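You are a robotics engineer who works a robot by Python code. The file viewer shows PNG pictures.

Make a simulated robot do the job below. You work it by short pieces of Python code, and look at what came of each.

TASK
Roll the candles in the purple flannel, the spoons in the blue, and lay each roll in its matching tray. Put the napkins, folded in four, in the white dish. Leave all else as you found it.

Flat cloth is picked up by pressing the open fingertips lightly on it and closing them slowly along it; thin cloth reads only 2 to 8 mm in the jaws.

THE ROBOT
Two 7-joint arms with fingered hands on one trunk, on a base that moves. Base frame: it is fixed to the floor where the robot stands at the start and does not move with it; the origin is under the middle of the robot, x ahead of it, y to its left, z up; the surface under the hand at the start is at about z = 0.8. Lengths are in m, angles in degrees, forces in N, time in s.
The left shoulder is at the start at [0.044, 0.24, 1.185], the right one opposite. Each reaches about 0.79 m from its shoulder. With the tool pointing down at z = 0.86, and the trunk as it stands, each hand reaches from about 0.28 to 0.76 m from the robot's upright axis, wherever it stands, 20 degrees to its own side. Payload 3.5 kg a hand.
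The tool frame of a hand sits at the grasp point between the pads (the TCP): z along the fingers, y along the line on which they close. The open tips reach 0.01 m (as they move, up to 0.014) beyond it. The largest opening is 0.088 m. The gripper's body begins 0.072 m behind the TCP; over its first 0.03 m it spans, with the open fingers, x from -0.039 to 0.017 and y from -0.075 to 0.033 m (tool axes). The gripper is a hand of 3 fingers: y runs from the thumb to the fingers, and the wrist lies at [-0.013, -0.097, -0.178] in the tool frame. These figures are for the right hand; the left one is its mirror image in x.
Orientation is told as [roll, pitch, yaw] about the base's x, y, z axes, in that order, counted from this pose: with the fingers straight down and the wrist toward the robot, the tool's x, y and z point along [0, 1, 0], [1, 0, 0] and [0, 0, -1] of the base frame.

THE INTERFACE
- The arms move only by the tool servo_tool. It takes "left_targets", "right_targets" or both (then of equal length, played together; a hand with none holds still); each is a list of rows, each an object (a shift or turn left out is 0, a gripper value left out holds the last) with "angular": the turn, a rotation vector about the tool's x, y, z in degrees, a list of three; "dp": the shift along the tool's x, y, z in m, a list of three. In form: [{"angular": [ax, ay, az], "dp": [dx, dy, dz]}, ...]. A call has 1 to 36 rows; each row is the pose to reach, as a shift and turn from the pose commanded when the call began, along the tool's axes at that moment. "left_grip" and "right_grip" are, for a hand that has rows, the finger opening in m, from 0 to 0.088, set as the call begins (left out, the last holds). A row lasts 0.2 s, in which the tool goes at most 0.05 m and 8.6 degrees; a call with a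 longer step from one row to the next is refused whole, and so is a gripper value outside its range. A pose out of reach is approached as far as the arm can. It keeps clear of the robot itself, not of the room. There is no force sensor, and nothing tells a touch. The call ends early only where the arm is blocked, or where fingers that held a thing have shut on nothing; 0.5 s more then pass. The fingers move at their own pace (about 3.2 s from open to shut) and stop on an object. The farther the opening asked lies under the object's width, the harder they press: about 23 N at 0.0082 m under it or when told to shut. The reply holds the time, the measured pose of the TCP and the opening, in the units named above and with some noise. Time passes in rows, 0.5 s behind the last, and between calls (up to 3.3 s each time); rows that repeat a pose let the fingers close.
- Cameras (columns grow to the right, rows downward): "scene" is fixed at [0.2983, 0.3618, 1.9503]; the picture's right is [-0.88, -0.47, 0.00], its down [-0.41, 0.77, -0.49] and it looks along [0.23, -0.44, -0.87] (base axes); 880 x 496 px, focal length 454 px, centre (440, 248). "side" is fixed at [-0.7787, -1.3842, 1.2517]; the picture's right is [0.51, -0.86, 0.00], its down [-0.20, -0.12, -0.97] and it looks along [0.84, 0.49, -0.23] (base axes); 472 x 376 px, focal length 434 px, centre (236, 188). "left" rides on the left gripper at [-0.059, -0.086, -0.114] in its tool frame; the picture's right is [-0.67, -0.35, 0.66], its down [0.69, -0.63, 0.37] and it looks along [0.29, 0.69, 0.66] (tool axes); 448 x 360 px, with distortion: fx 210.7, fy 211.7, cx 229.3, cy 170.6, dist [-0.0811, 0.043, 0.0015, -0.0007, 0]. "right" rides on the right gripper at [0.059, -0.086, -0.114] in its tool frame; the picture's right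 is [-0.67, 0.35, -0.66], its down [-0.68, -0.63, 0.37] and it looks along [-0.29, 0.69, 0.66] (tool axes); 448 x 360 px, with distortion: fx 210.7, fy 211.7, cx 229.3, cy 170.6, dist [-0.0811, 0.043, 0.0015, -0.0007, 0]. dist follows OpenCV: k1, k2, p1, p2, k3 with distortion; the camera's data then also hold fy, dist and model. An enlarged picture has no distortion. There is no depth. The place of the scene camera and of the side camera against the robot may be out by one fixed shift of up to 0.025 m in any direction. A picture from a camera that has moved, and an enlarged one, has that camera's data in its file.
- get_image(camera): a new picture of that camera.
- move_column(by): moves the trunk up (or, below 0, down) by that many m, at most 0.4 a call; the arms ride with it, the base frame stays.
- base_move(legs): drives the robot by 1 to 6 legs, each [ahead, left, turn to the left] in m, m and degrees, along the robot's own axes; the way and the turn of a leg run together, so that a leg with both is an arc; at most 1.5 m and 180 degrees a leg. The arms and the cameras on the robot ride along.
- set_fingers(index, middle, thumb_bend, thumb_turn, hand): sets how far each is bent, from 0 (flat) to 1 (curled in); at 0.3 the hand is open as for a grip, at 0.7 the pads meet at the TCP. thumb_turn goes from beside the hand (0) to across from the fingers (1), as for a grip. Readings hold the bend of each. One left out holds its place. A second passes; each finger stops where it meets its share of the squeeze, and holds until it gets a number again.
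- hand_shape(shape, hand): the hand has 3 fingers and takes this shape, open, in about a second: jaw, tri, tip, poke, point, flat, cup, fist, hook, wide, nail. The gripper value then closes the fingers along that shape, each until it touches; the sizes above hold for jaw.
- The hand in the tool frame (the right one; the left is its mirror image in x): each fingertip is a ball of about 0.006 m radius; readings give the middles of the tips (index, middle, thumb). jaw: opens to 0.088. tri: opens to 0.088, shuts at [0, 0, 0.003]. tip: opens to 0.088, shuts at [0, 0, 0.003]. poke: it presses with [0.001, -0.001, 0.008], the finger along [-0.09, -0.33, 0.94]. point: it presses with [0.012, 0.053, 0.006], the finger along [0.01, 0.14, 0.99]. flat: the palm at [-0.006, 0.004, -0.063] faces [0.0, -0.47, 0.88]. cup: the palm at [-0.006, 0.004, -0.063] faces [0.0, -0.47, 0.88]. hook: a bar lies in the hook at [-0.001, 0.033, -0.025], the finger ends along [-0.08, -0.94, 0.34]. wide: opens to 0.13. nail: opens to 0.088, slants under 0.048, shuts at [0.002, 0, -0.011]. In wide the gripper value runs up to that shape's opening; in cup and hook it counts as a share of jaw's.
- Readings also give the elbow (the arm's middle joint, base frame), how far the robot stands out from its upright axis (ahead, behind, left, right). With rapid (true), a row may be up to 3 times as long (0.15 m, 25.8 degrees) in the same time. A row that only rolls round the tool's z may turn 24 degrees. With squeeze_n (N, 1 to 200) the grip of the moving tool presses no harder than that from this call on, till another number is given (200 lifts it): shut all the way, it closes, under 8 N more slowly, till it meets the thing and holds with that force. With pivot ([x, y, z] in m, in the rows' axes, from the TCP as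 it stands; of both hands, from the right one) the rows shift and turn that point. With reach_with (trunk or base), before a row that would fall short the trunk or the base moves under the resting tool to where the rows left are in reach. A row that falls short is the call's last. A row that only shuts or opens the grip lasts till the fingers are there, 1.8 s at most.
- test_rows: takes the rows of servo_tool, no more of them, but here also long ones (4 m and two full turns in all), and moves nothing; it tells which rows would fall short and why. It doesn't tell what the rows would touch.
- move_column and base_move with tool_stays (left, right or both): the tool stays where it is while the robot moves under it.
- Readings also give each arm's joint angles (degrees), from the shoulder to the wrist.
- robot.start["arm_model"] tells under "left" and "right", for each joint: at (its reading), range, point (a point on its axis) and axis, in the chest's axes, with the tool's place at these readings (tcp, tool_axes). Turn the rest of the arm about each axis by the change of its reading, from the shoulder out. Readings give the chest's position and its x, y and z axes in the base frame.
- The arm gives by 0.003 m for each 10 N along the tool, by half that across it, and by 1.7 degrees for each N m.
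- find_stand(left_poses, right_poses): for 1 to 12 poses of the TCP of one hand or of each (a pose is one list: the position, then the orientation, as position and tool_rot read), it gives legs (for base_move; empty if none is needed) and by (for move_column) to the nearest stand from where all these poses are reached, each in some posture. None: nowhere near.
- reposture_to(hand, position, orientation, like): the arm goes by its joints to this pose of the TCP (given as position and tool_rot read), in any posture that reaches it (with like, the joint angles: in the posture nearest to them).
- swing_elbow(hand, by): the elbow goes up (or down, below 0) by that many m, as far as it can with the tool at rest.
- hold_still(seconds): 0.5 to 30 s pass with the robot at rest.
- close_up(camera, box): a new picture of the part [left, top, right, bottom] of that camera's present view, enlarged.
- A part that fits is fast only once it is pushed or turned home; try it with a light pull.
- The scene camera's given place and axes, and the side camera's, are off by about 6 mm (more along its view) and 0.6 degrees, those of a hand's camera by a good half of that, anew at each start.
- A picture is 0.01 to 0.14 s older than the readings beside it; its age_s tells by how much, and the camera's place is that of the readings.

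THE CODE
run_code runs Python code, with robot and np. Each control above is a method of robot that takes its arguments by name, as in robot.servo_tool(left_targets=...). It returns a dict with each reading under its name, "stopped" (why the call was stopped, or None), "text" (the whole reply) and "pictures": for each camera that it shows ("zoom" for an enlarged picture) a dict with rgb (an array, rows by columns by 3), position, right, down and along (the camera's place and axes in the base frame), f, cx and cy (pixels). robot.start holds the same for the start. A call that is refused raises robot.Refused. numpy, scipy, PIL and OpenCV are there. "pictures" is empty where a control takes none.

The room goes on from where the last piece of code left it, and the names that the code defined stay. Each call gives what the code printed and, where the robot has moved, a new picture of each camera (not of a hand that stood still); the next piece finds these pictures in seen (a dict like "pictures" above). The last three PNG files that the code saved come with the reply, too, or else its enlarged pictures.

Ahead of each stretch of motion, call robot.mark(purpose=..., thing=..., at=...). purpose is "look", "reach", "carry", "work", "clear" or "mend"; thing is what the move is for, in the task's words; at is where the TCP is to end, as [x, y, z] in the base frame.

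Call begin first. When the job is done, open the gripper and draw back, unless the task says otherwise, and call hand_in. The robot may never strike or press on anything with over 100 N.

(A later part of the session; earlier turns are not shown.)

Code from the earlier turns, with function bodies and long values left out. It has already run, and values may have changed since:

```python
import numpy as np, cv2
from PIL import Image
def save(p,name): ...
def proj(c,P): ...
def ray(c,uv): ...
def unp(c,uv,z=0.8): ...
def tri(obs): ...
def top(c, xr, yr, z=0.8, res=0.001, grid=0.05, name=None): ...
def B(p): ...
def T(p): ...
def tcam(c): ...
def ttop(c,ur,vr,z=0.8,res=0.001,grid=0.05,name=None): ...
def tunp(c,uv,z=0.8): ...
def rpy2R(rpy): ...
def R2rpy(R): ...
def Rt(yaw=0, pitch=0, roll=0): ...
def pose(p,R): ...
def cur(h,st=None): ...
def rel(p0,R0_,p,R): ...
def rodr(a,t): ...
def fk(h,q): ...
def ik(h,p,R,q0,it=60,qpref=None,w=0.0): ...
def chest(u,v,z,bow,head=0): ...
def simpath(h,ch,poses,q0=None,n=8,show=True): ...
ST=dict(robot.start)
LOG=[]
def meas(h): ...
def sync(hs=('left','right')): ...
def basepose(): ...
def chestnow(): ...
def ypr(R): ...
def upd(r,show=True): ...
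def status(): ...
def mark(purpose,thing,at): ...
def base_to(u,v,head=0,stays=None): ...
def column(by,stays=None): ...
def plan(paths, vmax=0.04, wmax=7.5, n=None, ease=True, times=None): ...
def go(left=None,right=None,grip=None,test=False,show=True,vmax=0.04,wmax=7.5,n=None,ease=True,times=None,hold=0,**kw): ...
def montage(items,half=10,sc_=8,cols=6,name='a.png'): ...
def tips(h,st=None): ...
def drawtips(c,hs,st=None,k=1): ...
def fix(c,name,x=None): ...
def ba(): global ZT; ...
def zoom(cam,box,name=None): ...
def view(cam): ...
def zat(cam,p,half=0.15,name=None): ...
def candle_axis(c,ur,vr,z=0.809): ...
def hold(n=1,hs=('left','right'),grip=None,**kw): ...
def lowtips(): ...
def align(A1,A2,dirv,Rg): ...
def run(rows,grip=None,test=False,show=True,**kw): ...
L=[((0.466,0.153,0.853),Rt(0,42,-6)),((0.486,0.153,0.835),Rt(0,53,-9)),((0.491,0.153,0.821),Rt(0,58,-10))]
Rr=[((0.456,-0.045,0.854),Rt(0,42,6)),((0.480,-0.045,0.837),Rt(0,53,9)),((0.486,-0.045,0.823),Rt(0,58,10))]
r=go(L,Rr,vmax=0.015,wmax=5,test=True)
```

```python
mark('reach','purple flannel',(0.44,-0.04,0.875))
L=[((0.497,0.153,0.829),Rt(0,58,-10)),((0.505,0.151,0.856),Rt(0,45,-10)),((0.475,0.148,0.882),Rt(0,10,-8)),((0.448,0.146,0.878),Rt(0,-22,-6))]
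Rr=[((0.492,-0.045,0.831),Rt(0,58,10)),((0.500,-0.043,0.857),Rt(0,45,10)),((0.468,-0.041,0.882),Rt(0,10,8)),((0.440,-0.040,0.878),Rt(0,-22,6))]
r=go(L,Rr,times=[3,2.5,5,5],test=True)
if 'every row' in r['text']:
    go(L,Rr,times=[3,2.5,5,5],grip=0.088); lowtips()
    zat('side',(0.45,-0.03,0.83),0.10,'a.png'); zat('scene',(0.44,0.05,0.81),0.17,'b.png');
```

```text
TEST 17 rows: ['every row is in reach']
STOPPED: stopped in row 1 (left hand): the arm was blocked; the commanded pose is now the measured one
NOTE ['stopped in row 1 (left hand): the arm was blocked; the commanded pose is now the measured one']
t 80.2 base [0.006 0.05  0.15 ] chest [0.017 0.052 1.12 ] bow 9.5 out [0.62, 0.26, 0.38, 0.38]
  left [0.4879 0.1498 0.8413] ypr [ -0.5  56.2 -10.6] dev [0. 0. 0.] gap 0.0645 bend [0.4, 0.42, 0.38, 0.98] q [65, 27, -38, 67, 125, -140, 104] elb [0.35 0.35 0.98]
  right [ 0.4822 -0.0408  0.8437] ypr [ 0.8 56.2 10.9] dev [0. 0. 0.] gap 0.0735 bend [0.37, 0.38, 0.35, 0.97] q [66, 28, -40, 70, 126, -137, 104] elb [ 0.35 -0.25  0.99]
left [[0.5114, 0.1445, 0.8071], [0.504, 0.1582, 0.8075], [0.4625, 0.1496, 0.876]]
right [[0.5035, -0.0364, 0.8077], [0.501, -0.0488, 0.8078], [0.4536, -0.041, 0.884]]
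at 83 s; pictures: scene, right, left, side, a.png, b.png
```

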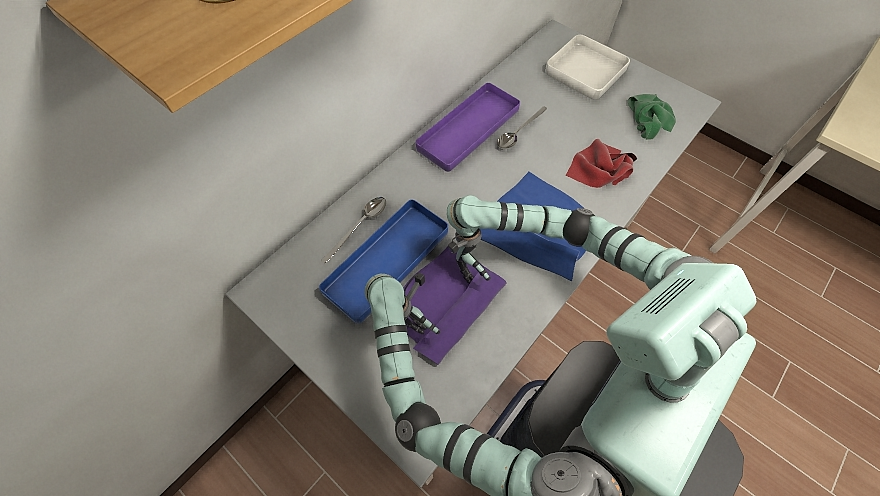

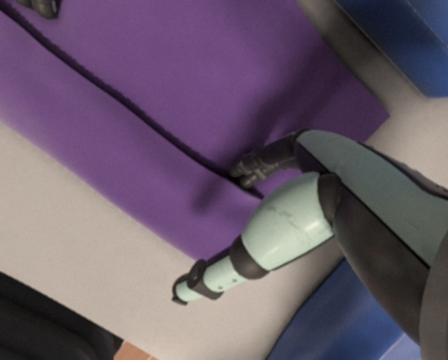

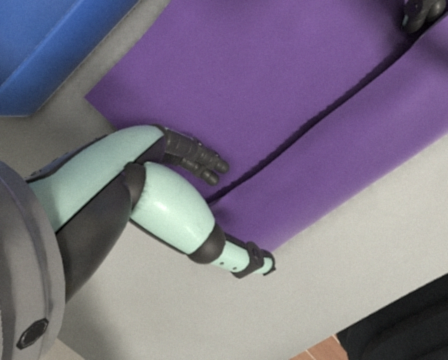

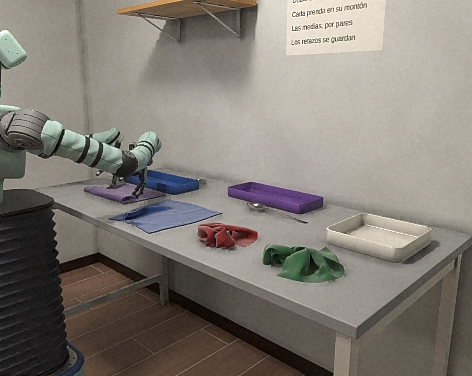

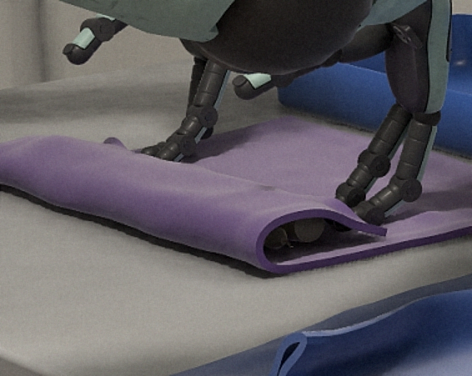

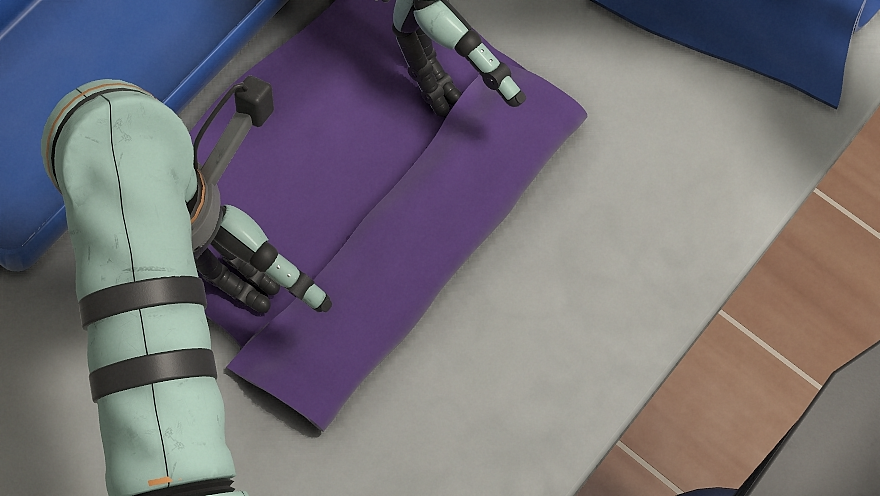

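```python
print(LOG[-1]['text'])
sync()
mark('reach','purple flannel',(0.44,-0.04,0.875))
L=[((0.490,0.150,0.872),Rt(0,50,-10)),((0.475,0.148,0.893),Rt(0,15,-8)),((0.452,0.146,0.882),Rt(0,-22,-6))]
Rr=[((0.484,-0.041,0.874),Rt(0,50,10)),((0.468,-0.041,0.893),Rt(0,15,8)),((0.444,-0.040,0.882),Rt(0,-22,6))]
go(L,Rr,times=[2,5,5]); lowtips()
zat('side',(0.45,-0.03,0.83),0.10,'a.png'); a=zat('scene',(0.46,0.05,0.81),0.2); ttop(a,(0.30,0.68),(-0.15,0.25),z=0.815,res=0.0006,name='b.png')
a=view('left'); b=view('right')
Image.fromarray(np.hstack([ttop(a,(0.35,0.65),(-0.12,0.24),z=0.815,res=0.0006),ttop(b,(0.35,0.65),(-0.12,0.24),z=0.815,res=0.0006)])).save('c.png')
```

```text
t: 80.2
left_position: [0.509, 0.0375, 0.8413]
left_tool_rot: [-10.6, 56.2, -13.3]
left_finger_gap: 0.0645
left_shape: jaw
left_bend: [0.4, 0.42, 0.38, 0.98]
left_fingertips: [[-0.0051, 0.0415, 0.0004], [0.0094, 0.037, 0.0038], [0.0, -0.043, 0.0018]]
left_joint angles: [65.2, 26.8, -37.6, 67.4, 125.3, -139.9, 104.0]
left_elbow: [0.417, 0.265, 0.983]
right_position: [0.4611, -0.147, 0.8437]
right_tool_rot: [10.9, 56.2, -12.1]
right_finger_gap: 0.0735
right_shape: jaw
right_bend: [0.37, 0.38, 0.35, 0.97]
right_fingertips: [[0.0036, 0.0418, 0.0031], [-0.009, 0.0402, 0.0028], [-0.0001, -0.0494, 0.0014]]
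right_joint angles: [65.6, 28.1, -40.0, 69.6, 126.3, -137.3, 104.4]
right_elbow: [0.283, -0.324, 0.986]
left joints allow a turn about the tool's z of: [90.0, -50.0]
right joints allow a turn about the tool's z of: [50.0, -90.0]
trunk travel left (down, up): [-0.199, 0.256]
robot x, y, heading: [0.0167, 0.0476, -12.7]
stands out: [0.62, 0.26, 0.38, 0.38]
chest position: [0.0285, 0.0466, 1.1197]
chest axes: [[0.9617, -0.219, -0.1647], [0.222, 0.975, 0.0], [0.1606, -0.0366, 0.9863]]
stopped in row 1 (left hand): the arm was blocked; the commanded pose is now the measured one
t 87.2 base [0.006 0.05  0.15 ] chest [0.03  0.052 1.12 ] bow 10.1 out [0.51, 0.26, 0.45, 0.46]
  left [0.4578 0.1471 0.8714] ypr [ -0.2 -20.8  -5.8] dev [  5.8   1.1 -10.6] gap 0.0689 bend [0.38, 0.38, 0.39, 0.98] q [36, 36, -45, 136, 30, -110, 101] elb [0.23 0.43 0.9 ]
  right [ 0.4501 -0.0423  0.87  ] ypr [  0.  -20.9   5.6] dev [  6.1  -2.3 -12. ] gap 0.0798 bend [0.32, 0.3, 0.35, 0.97] q [37, 38, -49, 137, 31, -112, 106] elb [ 0.23 -0.33  0.9 ]
left [[0.4967, 0.1414, 0.8844], [0.4986, 0.1549, 0.8825], [0.4196, 0.1474, 0.8541]]
right [[0.4966, -0.0373, 0.8857], [0.4978, -0.0504, 0.8843], [0.4044, -0.0423, 0.8511]]
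at 91 s; pictures: scene, right, left, side, a.png, b.png, c.png
```

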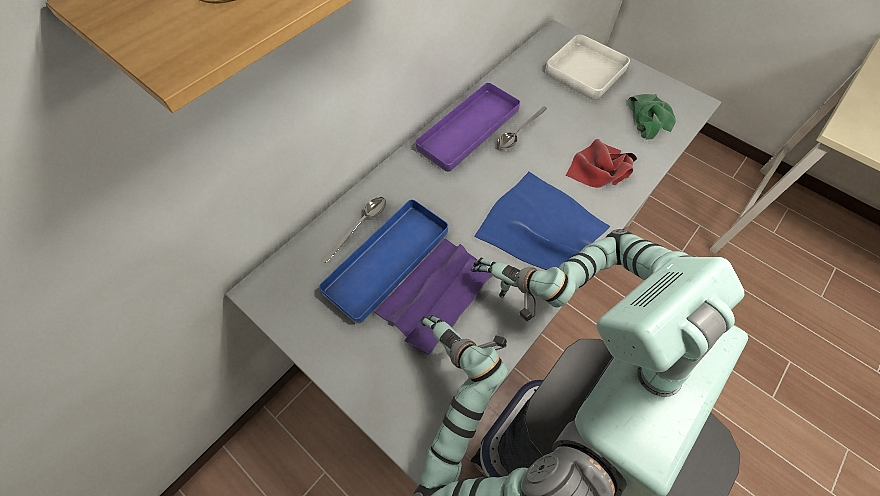

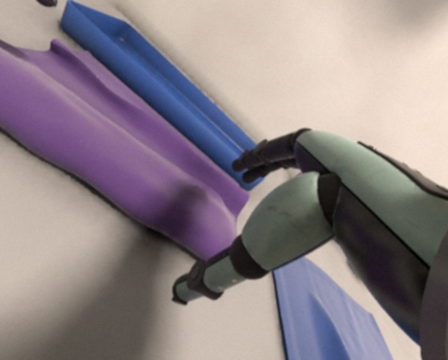

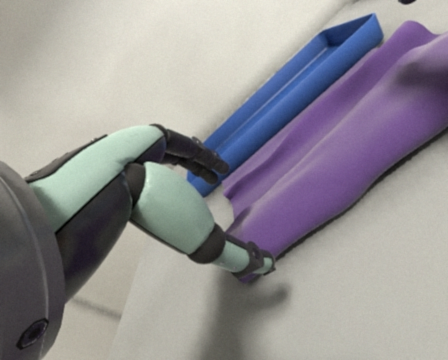

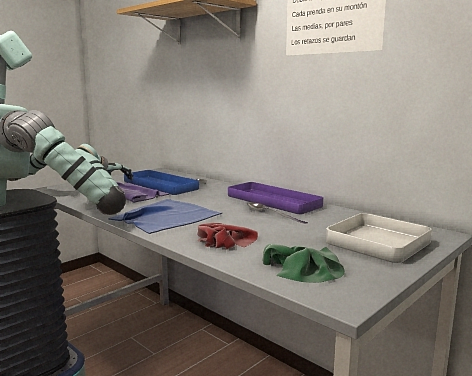

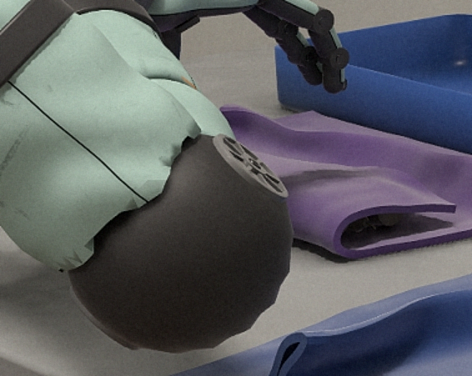

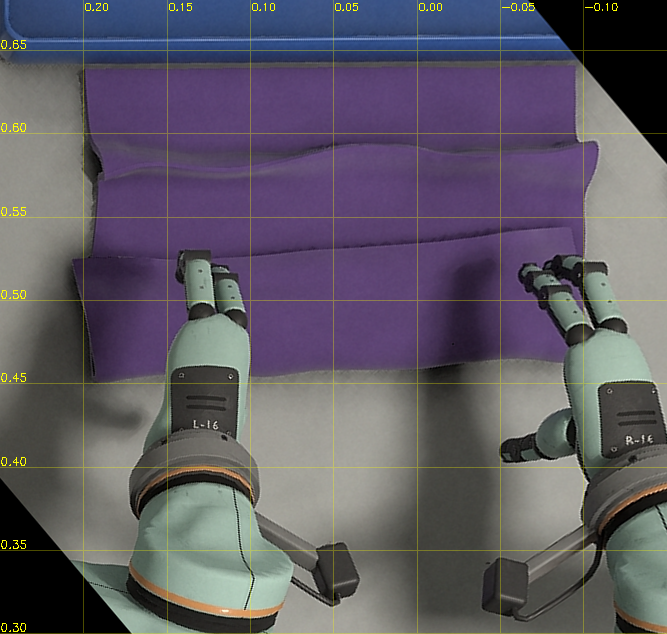

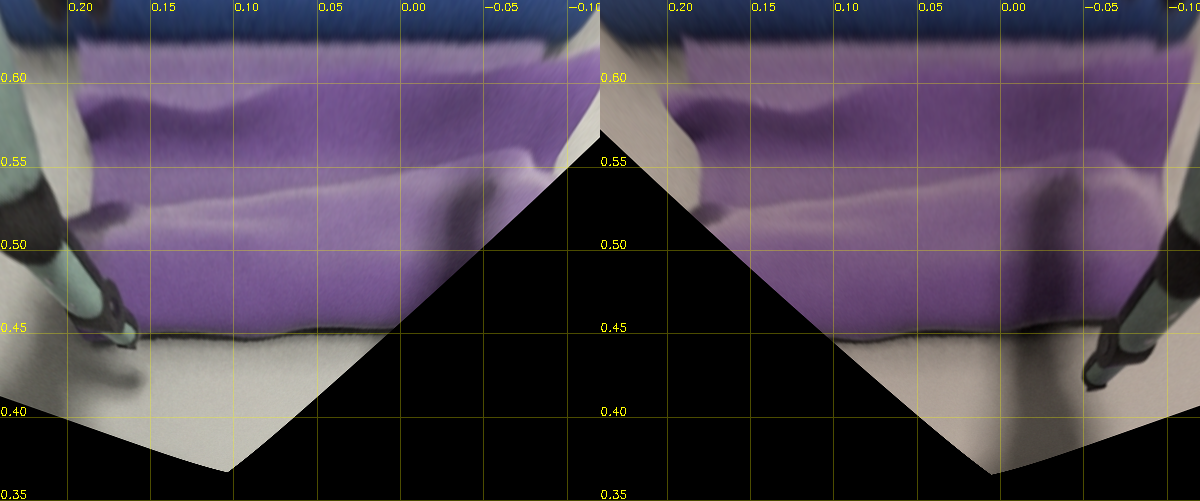

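```python
sync(); status()
a=zat('side',(0.50,-0.09,0.815),0.075,'a.png'); b=zat('scene',(0.50,0.17,0.815),0.09,'b.png')
def gam(p,name,g=0.55): Image.fromarray((255*(p['rgb']/255.)**g).astype(np.uint8)).save(name)
gam(a,'a.png'); gam(b,'b.png',0.7)
def vplane(c,v,ur,zr,res=0.0003,name=None,g=0.6,grid=0.01):
    c=tcam(c); us=np.arange(ur[0],ur[1],res); zs=np.arange(zr[1],zr[0],-res); Zz,U=np.meshgrid(zs,us,indexing='ij')
    uv=proj(c,np.stack([U,np.full_like(U,v),Zz],-1)).astype(np.float32)
    im=cv2.remap(c['rgb'],uv[...,0]-0.5,uv[...,1]-0.5,cv2.INTER_CUBIC); im=np.ascontiguousarray((255*(im/255.)**g).astype(np.uint8)); ov=im.copy()
    for u in np.arange(np.ceil(ur[0]/grid)*grid,ur[1],grid):
        x=int((u-ur[0])/res); cv2.line(ov,(x,0),(x,im.shape[0]),(255,255,0),1)
    for z in np.arange(np.ceil(zr[0]/grid)*grid,zr[1],grid):
        y=int((zr[1]-z)/res); cv2.line(ov,(0,y),(im.shape[1],y),(255,255,0),1)
    im=cv2.addWeighted(ov,0.2,im,0.8,0)
    for u in np.arange(np.ceil(ur[0]/0.02)*0.02,ur[1],0.02): cv2.putText(im,'%.2f'%u,(int((u-ur[0])/res)+1,10),0,0.35,(255,255,0),1)
    for z in np.arange(np.ceil(zr[0]/0.02)*0.02,zr[1],0.02): cv2.putText(im,'%.2f'%z,(0,int((zr[1]-z)/res)-2),0,0.35,(255,255,0),1)
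    if name: Image.fromarray(im).save(name)
    return im
vplane(a,-0.095,(0.42,0.62),(0.78,0.88),res=0.00025,name='c.png');
```

```text
t 87.2 base [0.006 0.05  0.15 ] chest [0.03  0.052 1.12 ] bow 10.1 out [0.51, 0.26, 0.45, 0.46]
  left [0.4578 0.1471 0.8714] ypr [ -0.2 -20.8  -5.8] dev [0. 0. 0.] gap 0.0689 bend [0.38, 0.38, 0.39, 0.98] q [36, 36, -45, 136, 30, -110, 101] elb [0.23 0.43 0.9 ]
  right [ 0.4501 -0.0423  0.87  ] ypr [  0.  -20.9   5.6] dev [0. 0. 0.] gap 0.0798 bend [0.32, 0.3, 0.35, 0.97] q [37, 38, -49, 137, 31, -112, 106] elb [ 0.23 -0.33  0.9 ]
at 95 s; pictures: a.png, b.png, c.png
```

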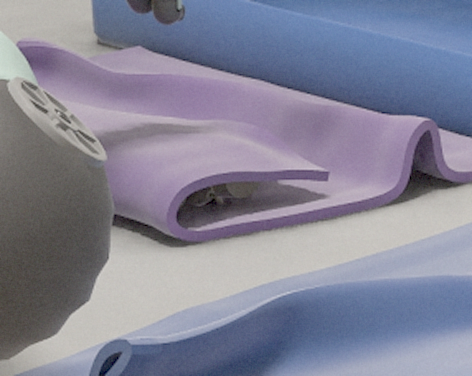

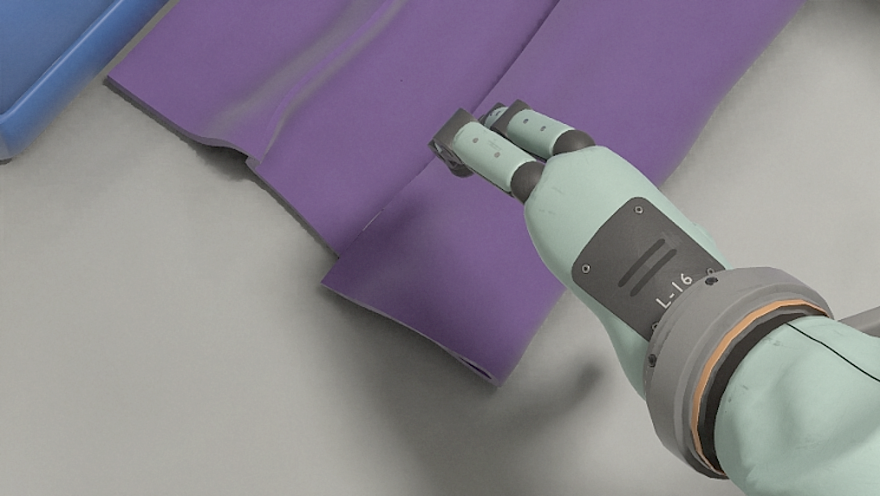

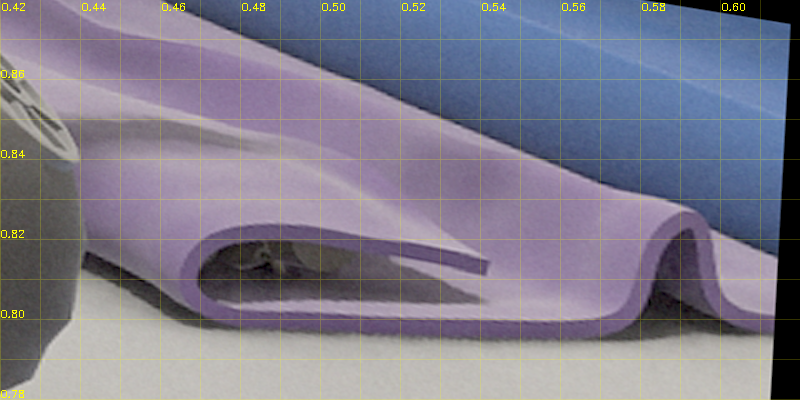

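```python
mark('reach','purple flannel',(0.494,-0.035,0.82))
L=[((0.480,0.139,0.848),Rt(0,-17,-5)),((0.482,0.138,0.8205),Rt(0,-15,-5))]
Rr=[((0.490,-0.036,0.848),Rt(0,-17,5)),((0.495,-0.035,0.8205),Rt(0,-15,5))]
r=go(L,Rr,vmax=0.015,test=True)
if 'every row' in r['text']:
    go(L,Rr,vmax=0.015,grip=0.088,ease=False); lowtips()
    zat('left',meas('left')[0],0.08,'b.png'); zat('right',meas('right')[0],0.08,'c.png'); a=zat('side',(0.50,-0.06,0.815),0.085); gam(a,'a.png')
```

```text
TEST 6 rows: ['every row is in reach']
t 97.5 base [0.006 0.05  0.15 ] chest [0.03  0.052 1.12 ] bow 10.1 out [0.55, 0.26, 0.44, 0.45]
  left [0.4818 0.1383 0.8204] ypr [  0.  -15.   -4.9] dev [-0.2  0.3 -0.1] gap 0.0806 bend [0.31, 0.3, 0.33, 0.97] q [38, 35, -48, 124, 31, -102, 100] elb [0.24 0.42 0.9 ]
  right [ 0.4944 -0.0346  0.8196] ypr [  0.  -14.7   5.2] dev [-0.6  0.4 -0.9] gap 0.0798 bend [0.32, 0.3, 0.35, 0.97] q [41, 37, -50, 122, 32, -100, 102] elb [ 0.25 -0.33  0.91]
left [[0.5294, 0.1339, 0.8318], [0.5314, 0.1467, 0.8298], [0.4344, 0.1384, 0.8059]]
right [[0.5424, -0.0297, 0.8302], [0.5434, -0.0428, 0.8287], [0.447, -0.0346, 0.8057]]
at 101 s; pictures: scene, right, left, side, b.png, c.png, a.png
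```

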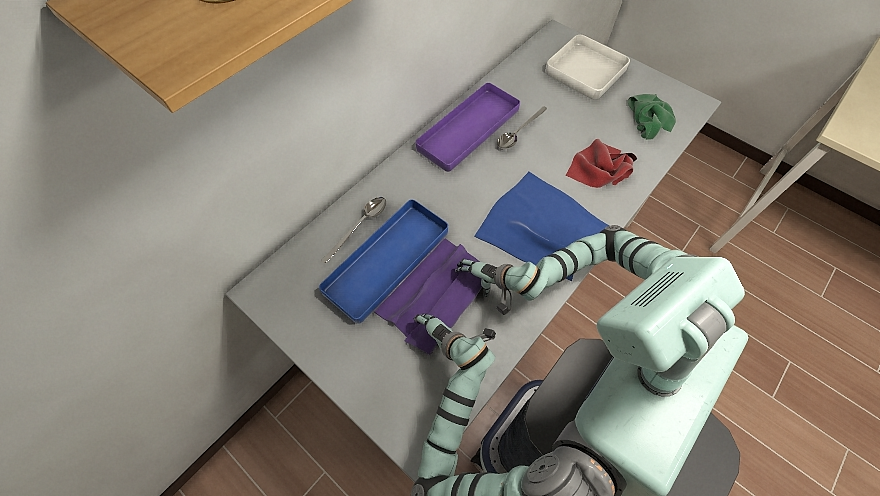

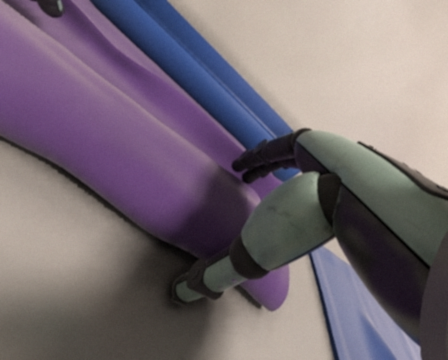

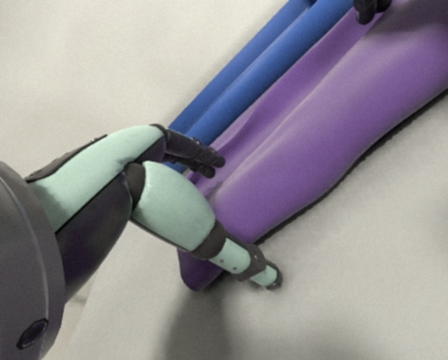

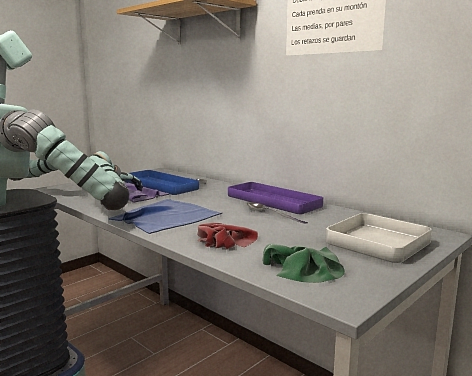

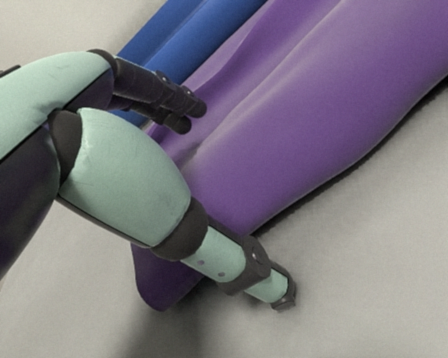

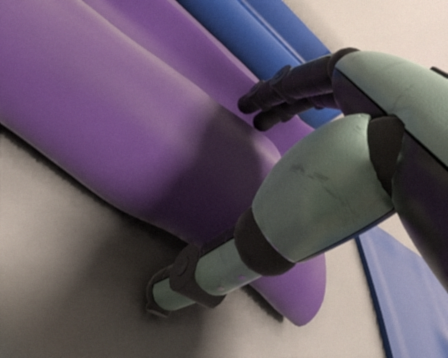

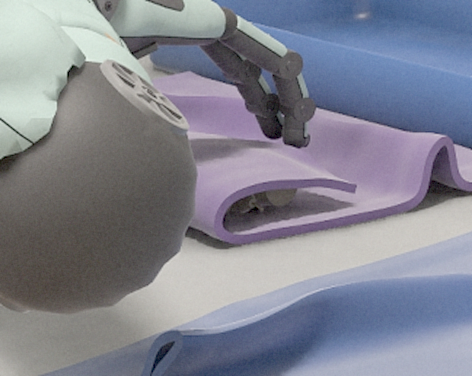

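```python
mark('work','purple flannel',(0.493,-0.035,0.8135))
L=[((0.481,0.138,0.8195),Rt(0,-15,-5)),((0.4795,0.138,0.813),Rt(0,-8,-4))]
Rr=[((0.493,-0.035,0.8195),Rt(0,-15,5)),((0.4925,-0.035,0.8135),Rt(0,-8,4))]
rows=plan({'left':L,'right':Rr},times=[1,4],n=5,ease=False)
for h in rows: rows[h]+=[rows[h][-1]]*5
run(rows,grip=0.0,squeeze_n=12); lowtips()
zat('left',meas('left')[0],0.08,'b.png'); zat('right',meas('right')[0],0.08,'c.png'); a=zat('side',(0.50,-0.06,0.815),0.085); gam(a,'a.png')
```

```text
t 104.8 base [0.006 0.05  0.15 ] chest [0.03  0.052 1.12 ] bow 10.1 out [0.54, 0.26, 0.44, 0.44]
  left [0.4798 0.1383 0.8141] ypr [-0.2 -8.3 -4.2] dev [0.3 0.3 1.1] gap 0.0414 bend [0.5, 0.48, 0.55, 1.0] q [39, 33, -45, 122, 40, -107, 98] elb [0.24 0.42 0.9 ]
  right [ 0.4924 -0.0344  0.8126] ypr [ 0.2 -7.9  4.3] dev [-0.1  0.6 -0.9] gap 0.0321 bend [0.57, 0.55, 0.59, 1.0] q [43, 36, -48, 120, 42, -104, 100] elb [ 0.26 -0.32  0.91]
left [[0.5082, 0.1338, 0.8155], [0.5102, 0.1472, 0.8141], [0.4578, 0.1384, 0.8092]]
right [[0.5122, -0.0291, 0.8131], [0.5158, -0.043, 0.8131], [0.477, -0.0333, 0.8098]]
at 105 s; pictures: scene, right, left, side, b.png, c.png, a.png
```

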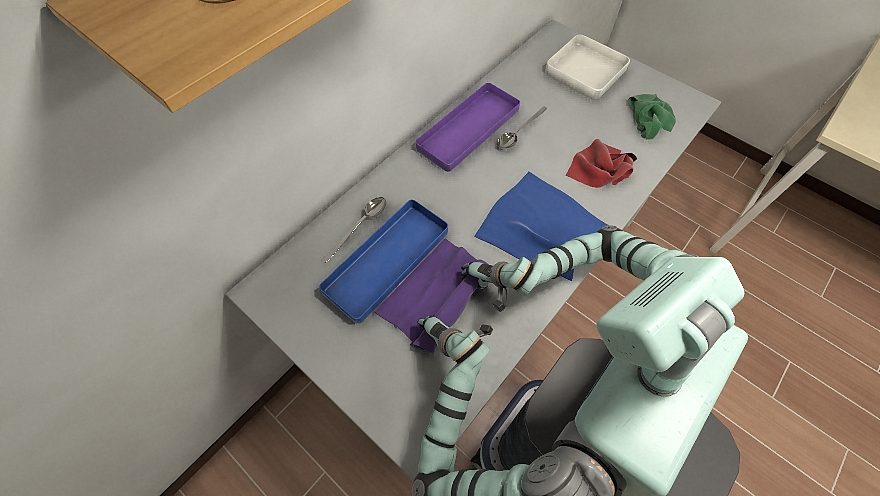

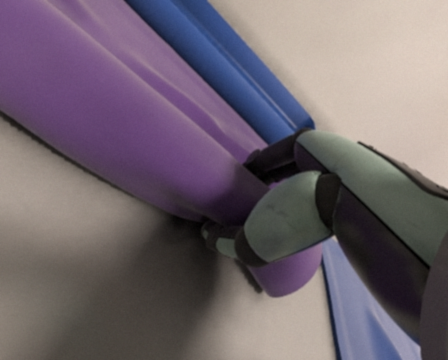

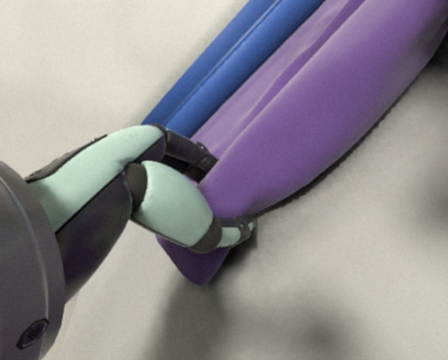

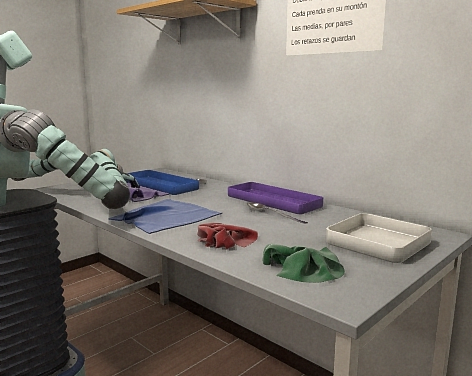

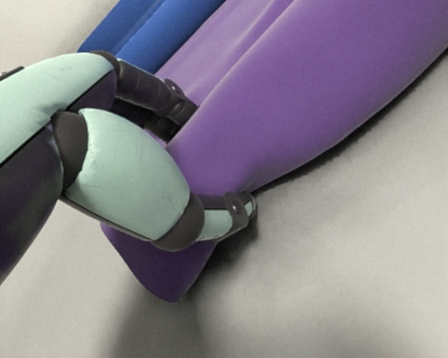

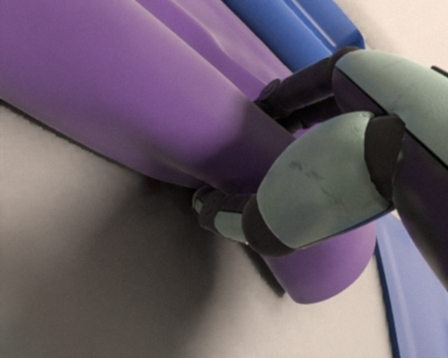

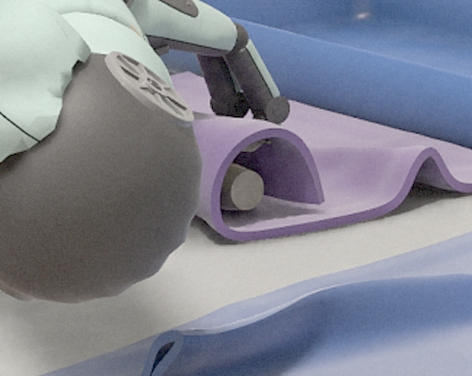

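```python
L=[((0.470,0.138,0.826),Rt(0,8,-5)),((0.448,0.138,0.843),Rt(0,42,-8)),((0.425,0.138,0.855),Rt(0,80,-10))]
Rr=[((0.480,-0.035,0.826),Rt(0,8,5)),((0.453,-0.035,0.843),Rt(0,42,8)),((0.427,-0.035,0.855),Rt(0,80,10))]
r=go(L,Rr,vmax=0.015,wmax=6,test=True)
simpath('right',chestnow(),Rr,ST['right_joint angles'])
```

```text
TEST 16 rows: ['every row is in reach']
right [ 0.48  -0.035  0.826] q [  47.   34.  -41.  115.   68. -117.  103.] err 0.000 0.0 worst 0.000 elbow [ 0.28 -0.31  0.92] wrist [ 0.41 -0.06  1.01]
right [ 0.453 -0.035  0.843] q [  59.   35.  -42.   96.  114. -130.  111.] err 0.000 0.0 worst 0.000 elbow [ 0.33 -0.29  0.97] wrist [ 0.5  -0.07  1.04]
right [ 0.427 -0.035  0.855] q [  71.   32.  -58.   66.  159. -141.  114.] err 0.000 0.0 worst 0.000 elbow [ 0.36 -0.26  1.01] wrist [ 0.58 -0.08  0.98]
at 105 s; pictures: scene, side
```

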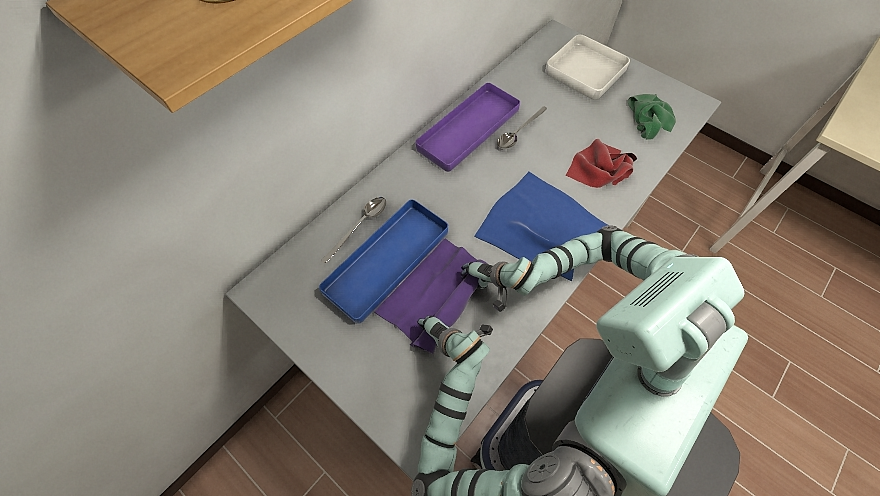

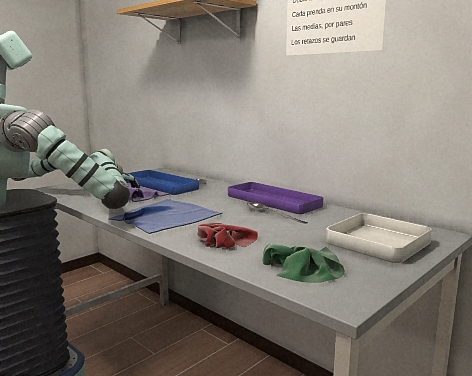

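```python
L=[((0.470,0.138,0.826),Rt(0,8,-4)),((0.448,0.138,0.842),Rt(0,42,-5)),((0.427,0.138,0.852),Rt(0,75,-6))]
Rr=[((0.480,-0.035,0.826),Rt(0,8,4)),((0.453,-0.035,0.842),Rt(0,42,5)),((0.429,-0.035,0.852),Rt(0,75,6))]
mark('work','purple flannel',Rr[-1][0])
go(L,Rr,vmax=0.015,wmax=6); lowtips()
a=zat('side',(0.45,-0.06,0.835),0.085); gam(a,'a.png'); gam(zat('scene',(0.46,0.05,0.82),0.17),'b.png',0.7)
```

```text
t 109.6 base [0.006 0.05  0.15 ] chest [0.032 0.052 1.119] bow 10.3 out [0.62, 0.26, 0.39, 0.39]
  left [0.4271 0.138  0.8513] ypr [-0.4 74.7 -6.3] dev [ 0.1  0.  -0.7] gap 0.0134 bend [0.67, 0.66, 0.66, 1.0] q [70, 32, -56, 71, 153, -142, 114] elb [0.36 0.36 1.01]
  right [ 0.4281 -0.0344  0.8513] ypr [ 0.7 75.2  6.7] dev [-0.9  0.6 -0.7] gap 0.0206 bend [0.61, 0.6, 0.61, 1.0] q [71, 32, -58, 71, 154, -140, 112] elb [ 0.36 -0.26  1.01]
left [[0.4294, 0.1333, 0.8395], [0.4269, 0.1458, 0.8392], [0.4244, 0.1376, 0.857]]
right [[0.4301, -0.0294, 0.8352], [0.4285, -0.0436, 0.834], [0.4208, -0.0324, 0.8669]]
at 111 s; pictures: scene, right, left, side, a.png, b.png
```

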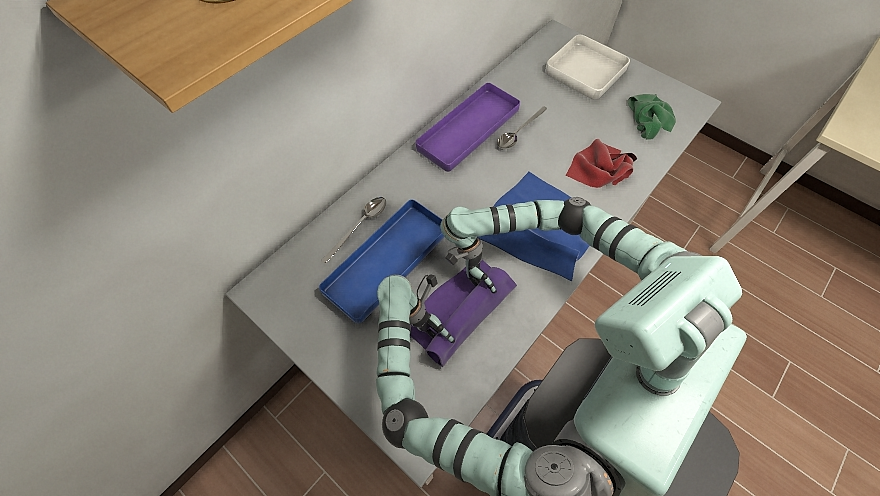

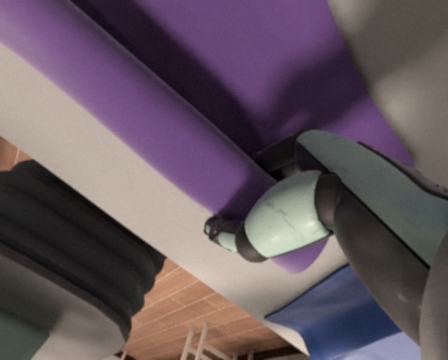

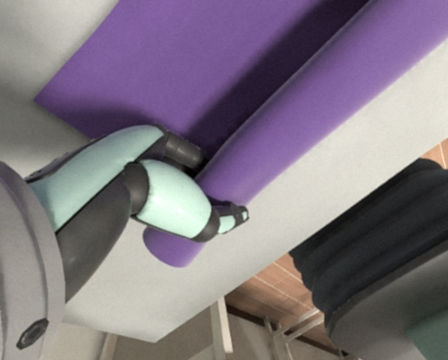

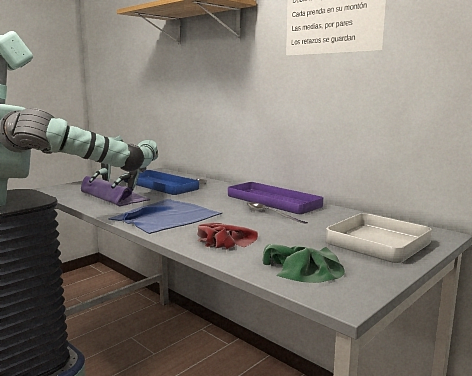

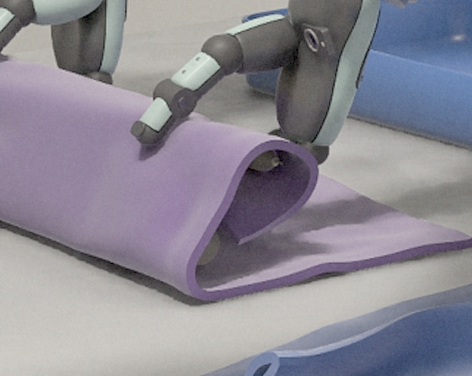

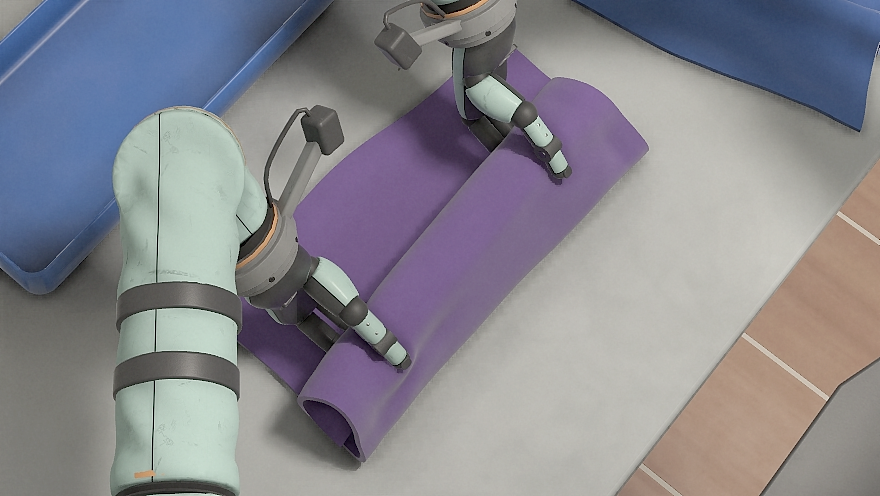

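```python
a=zat('side',(0.44,-0.095,0.83),0.07)
im=vplane(a,-0.10,(0.36,0.56),(0.78,0.90),res=0.00022,name='a.png',g=0.5)
b=zat('scene',(0.43,0.19,0.83),0.06); gam(b,'b.png',0.5)
ttop(zat('scene',(0.46,0.05,0.81),0.2),(0.33,0.70),(-0.15,0.27),z=0.804,res=0.0006,name='c.png');
```

```text
at 111 s; pictures: a.png, b.png, c.png
```

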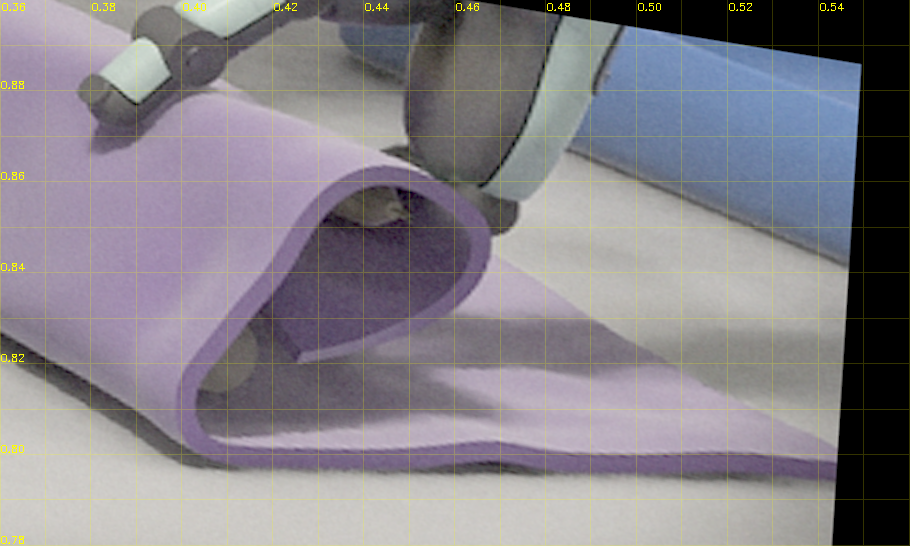

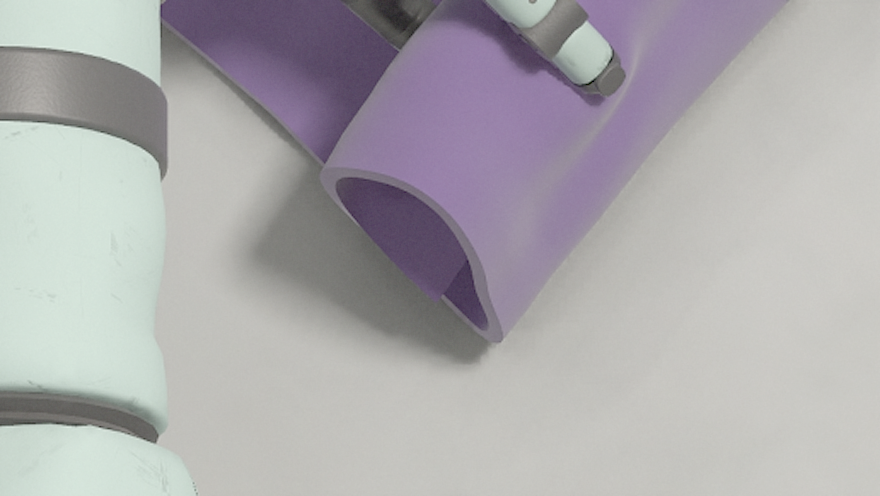

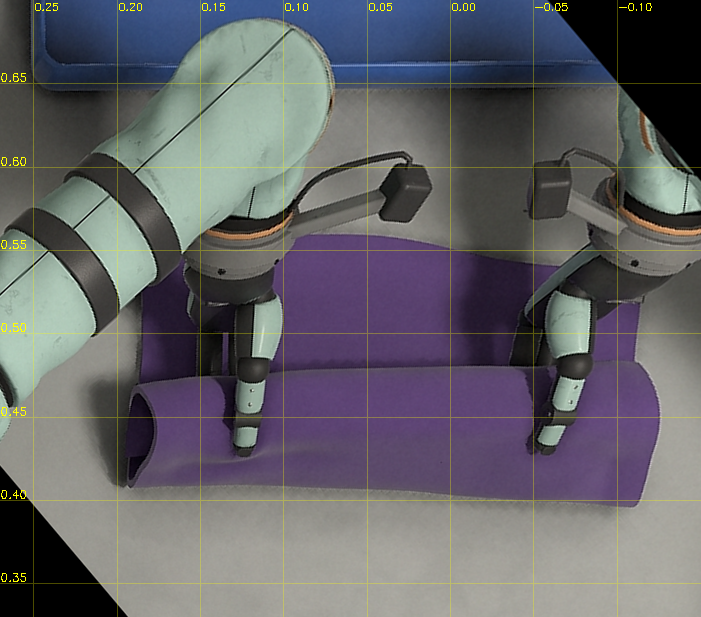

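```python
mark('work','purple flannel',(0.422,-0.035,0.84))
go([((0.420,0.138,0.839),Rt(0,75,-6))],[((0.421,-0.035,0.842),Rt(0,75,6))],vmax=0.006); lowtips()
a=zat('side',(0.44,-0.095,0.83),0.07); vplane(a,-0.105,(0.36,0.56),(0.78,0.90),res=0.00022,name='a.png',g=0.5);
```

```text
t 112.2 base [0.006 0.05  0.15 ] chest [0.031 0.052 1.12 ] bow 10.2 out [0.61, 0.26, 0.39, 0.39]
  left [0.4209 0.1382 0.8395] ypr [-0.2 74.8 -6.2] dev [0.9 0.2 0.5] gap 0.012 bend [0.67, 0.67, 0.66, 1.0] q [70, 32, -59, 72, 150, -137, 110] elb [0.35 0.37 1.01]
  right [ 0.4205 -0.0345  0.8412] ypr [ 1.  75.2  6.9] dev [-0.5  0.5 -0.8] gap 0.0149 bend [0.65, 0.68, 0.64, 1.0] q [69, 32, -57, 72, 151, -139, 112] elb [ 0.35 -0.26  1.  ]
left [[0.4232, 0.1334, 0.8277], [0.4203, 0.1474, 0.8291], [0.4188, 0.1383, 0.8457]]
right [[0.4219, -0.0292, 0.8287], [0.421, -0.0432, 0.8307], [0.4173, -0.0337, 0.8485]]
at 112 s; pictures: scene, right, left, side, a.png
```

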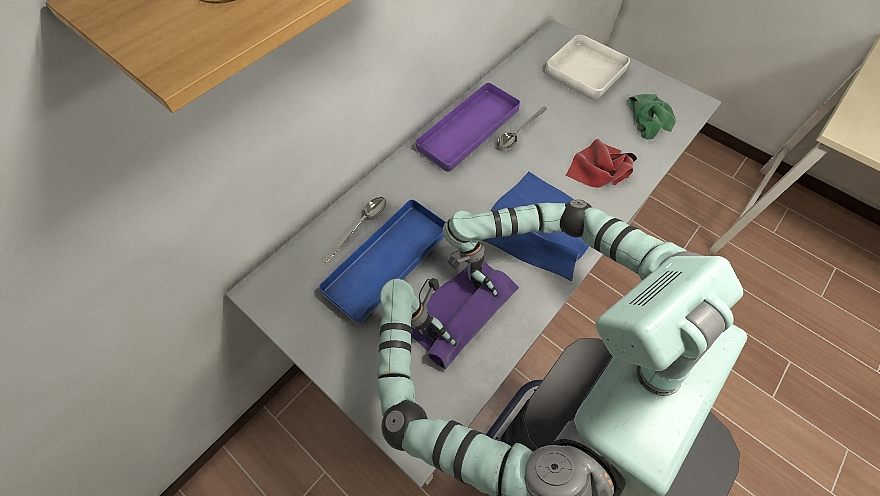

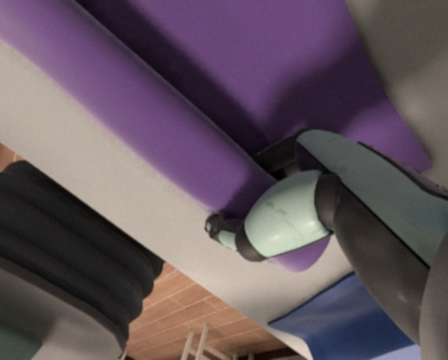

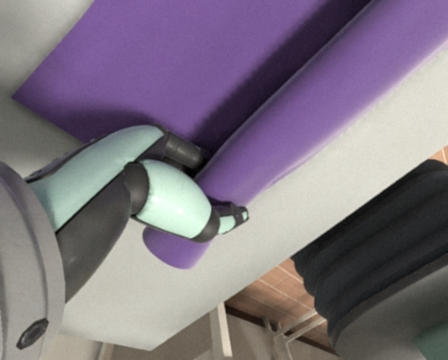

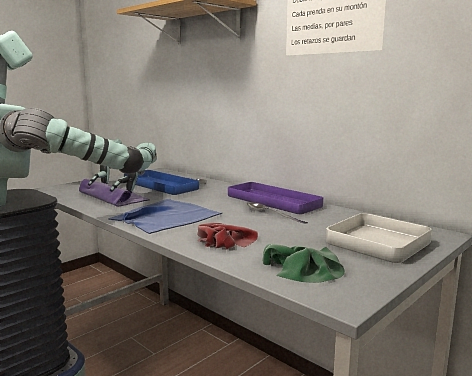

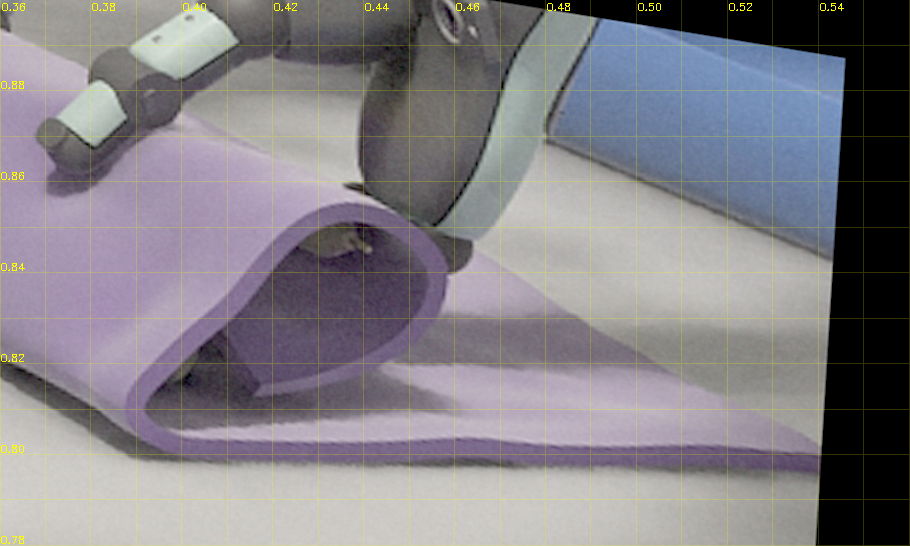

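```python
mark('mend','purple flannel',(0.444,-0.035,0.828))
go([((0.438,0.138,0.840),Rt(0,68,-6)),((0.446,0.138,0.8275),Rt(0,58,-5))],[((0.437,-0.035,0.842),Rt(0,68,6)),((0.444,-0.035,0.8275),Rt(0,58,5))],vmax=0.008,wmax=4); lowtips()
a=zat('side',(0.44,-0.095,0.83),0.07); vplane(a,-0.105,(0.36,0.56),(0.78,0.90),res=0.00022,name='a.png',g=0.45); gam(zat('scene',(0.44,0.05,0.82),0.16),'b.png',0.6)
```

```text
t 113.8 base [0.006 0.05  0.15 ] chest [0.031 0.052 1.12 ] bow 10.2 out [0.59, 0.26, 0.4, 0.4]
  left [0.446  0.1379 0.8279] ypr [-0.4 58.  -5.4] dev [-0.  -0.1  0.4] gap 0.0122 bend [0.67, 0.67, 0.66, 1.0] q [66, 33, -52, 81, 130, -130, 106] elb [0.35 0.38 1.  ]
  right [ 0.4428 -0.0347  0.8272] ypr [ 0.5 58.1  5.5] dev [-1.2  0.3 -0.3] gap 0.0126 bend [0.65, 0.68, 0.65, 1.0] q [64, 32, -48, 82, 130, -134, 109] elb [ 0.34 -0.27  0.98]
left [[0.4515, 0.1332, 0.8172], [0.449, 0.1458, 0.8172], [0.4422, 0.1381, 0.8332]]
right [[0.4472, -0.0301, 0.8157], [0.4452, -0.0433, 0.8182], [0.4376, -0.0339, 0.8333]]
at 114 s; pictures: scene, right, left, side, a.png, b.png
```

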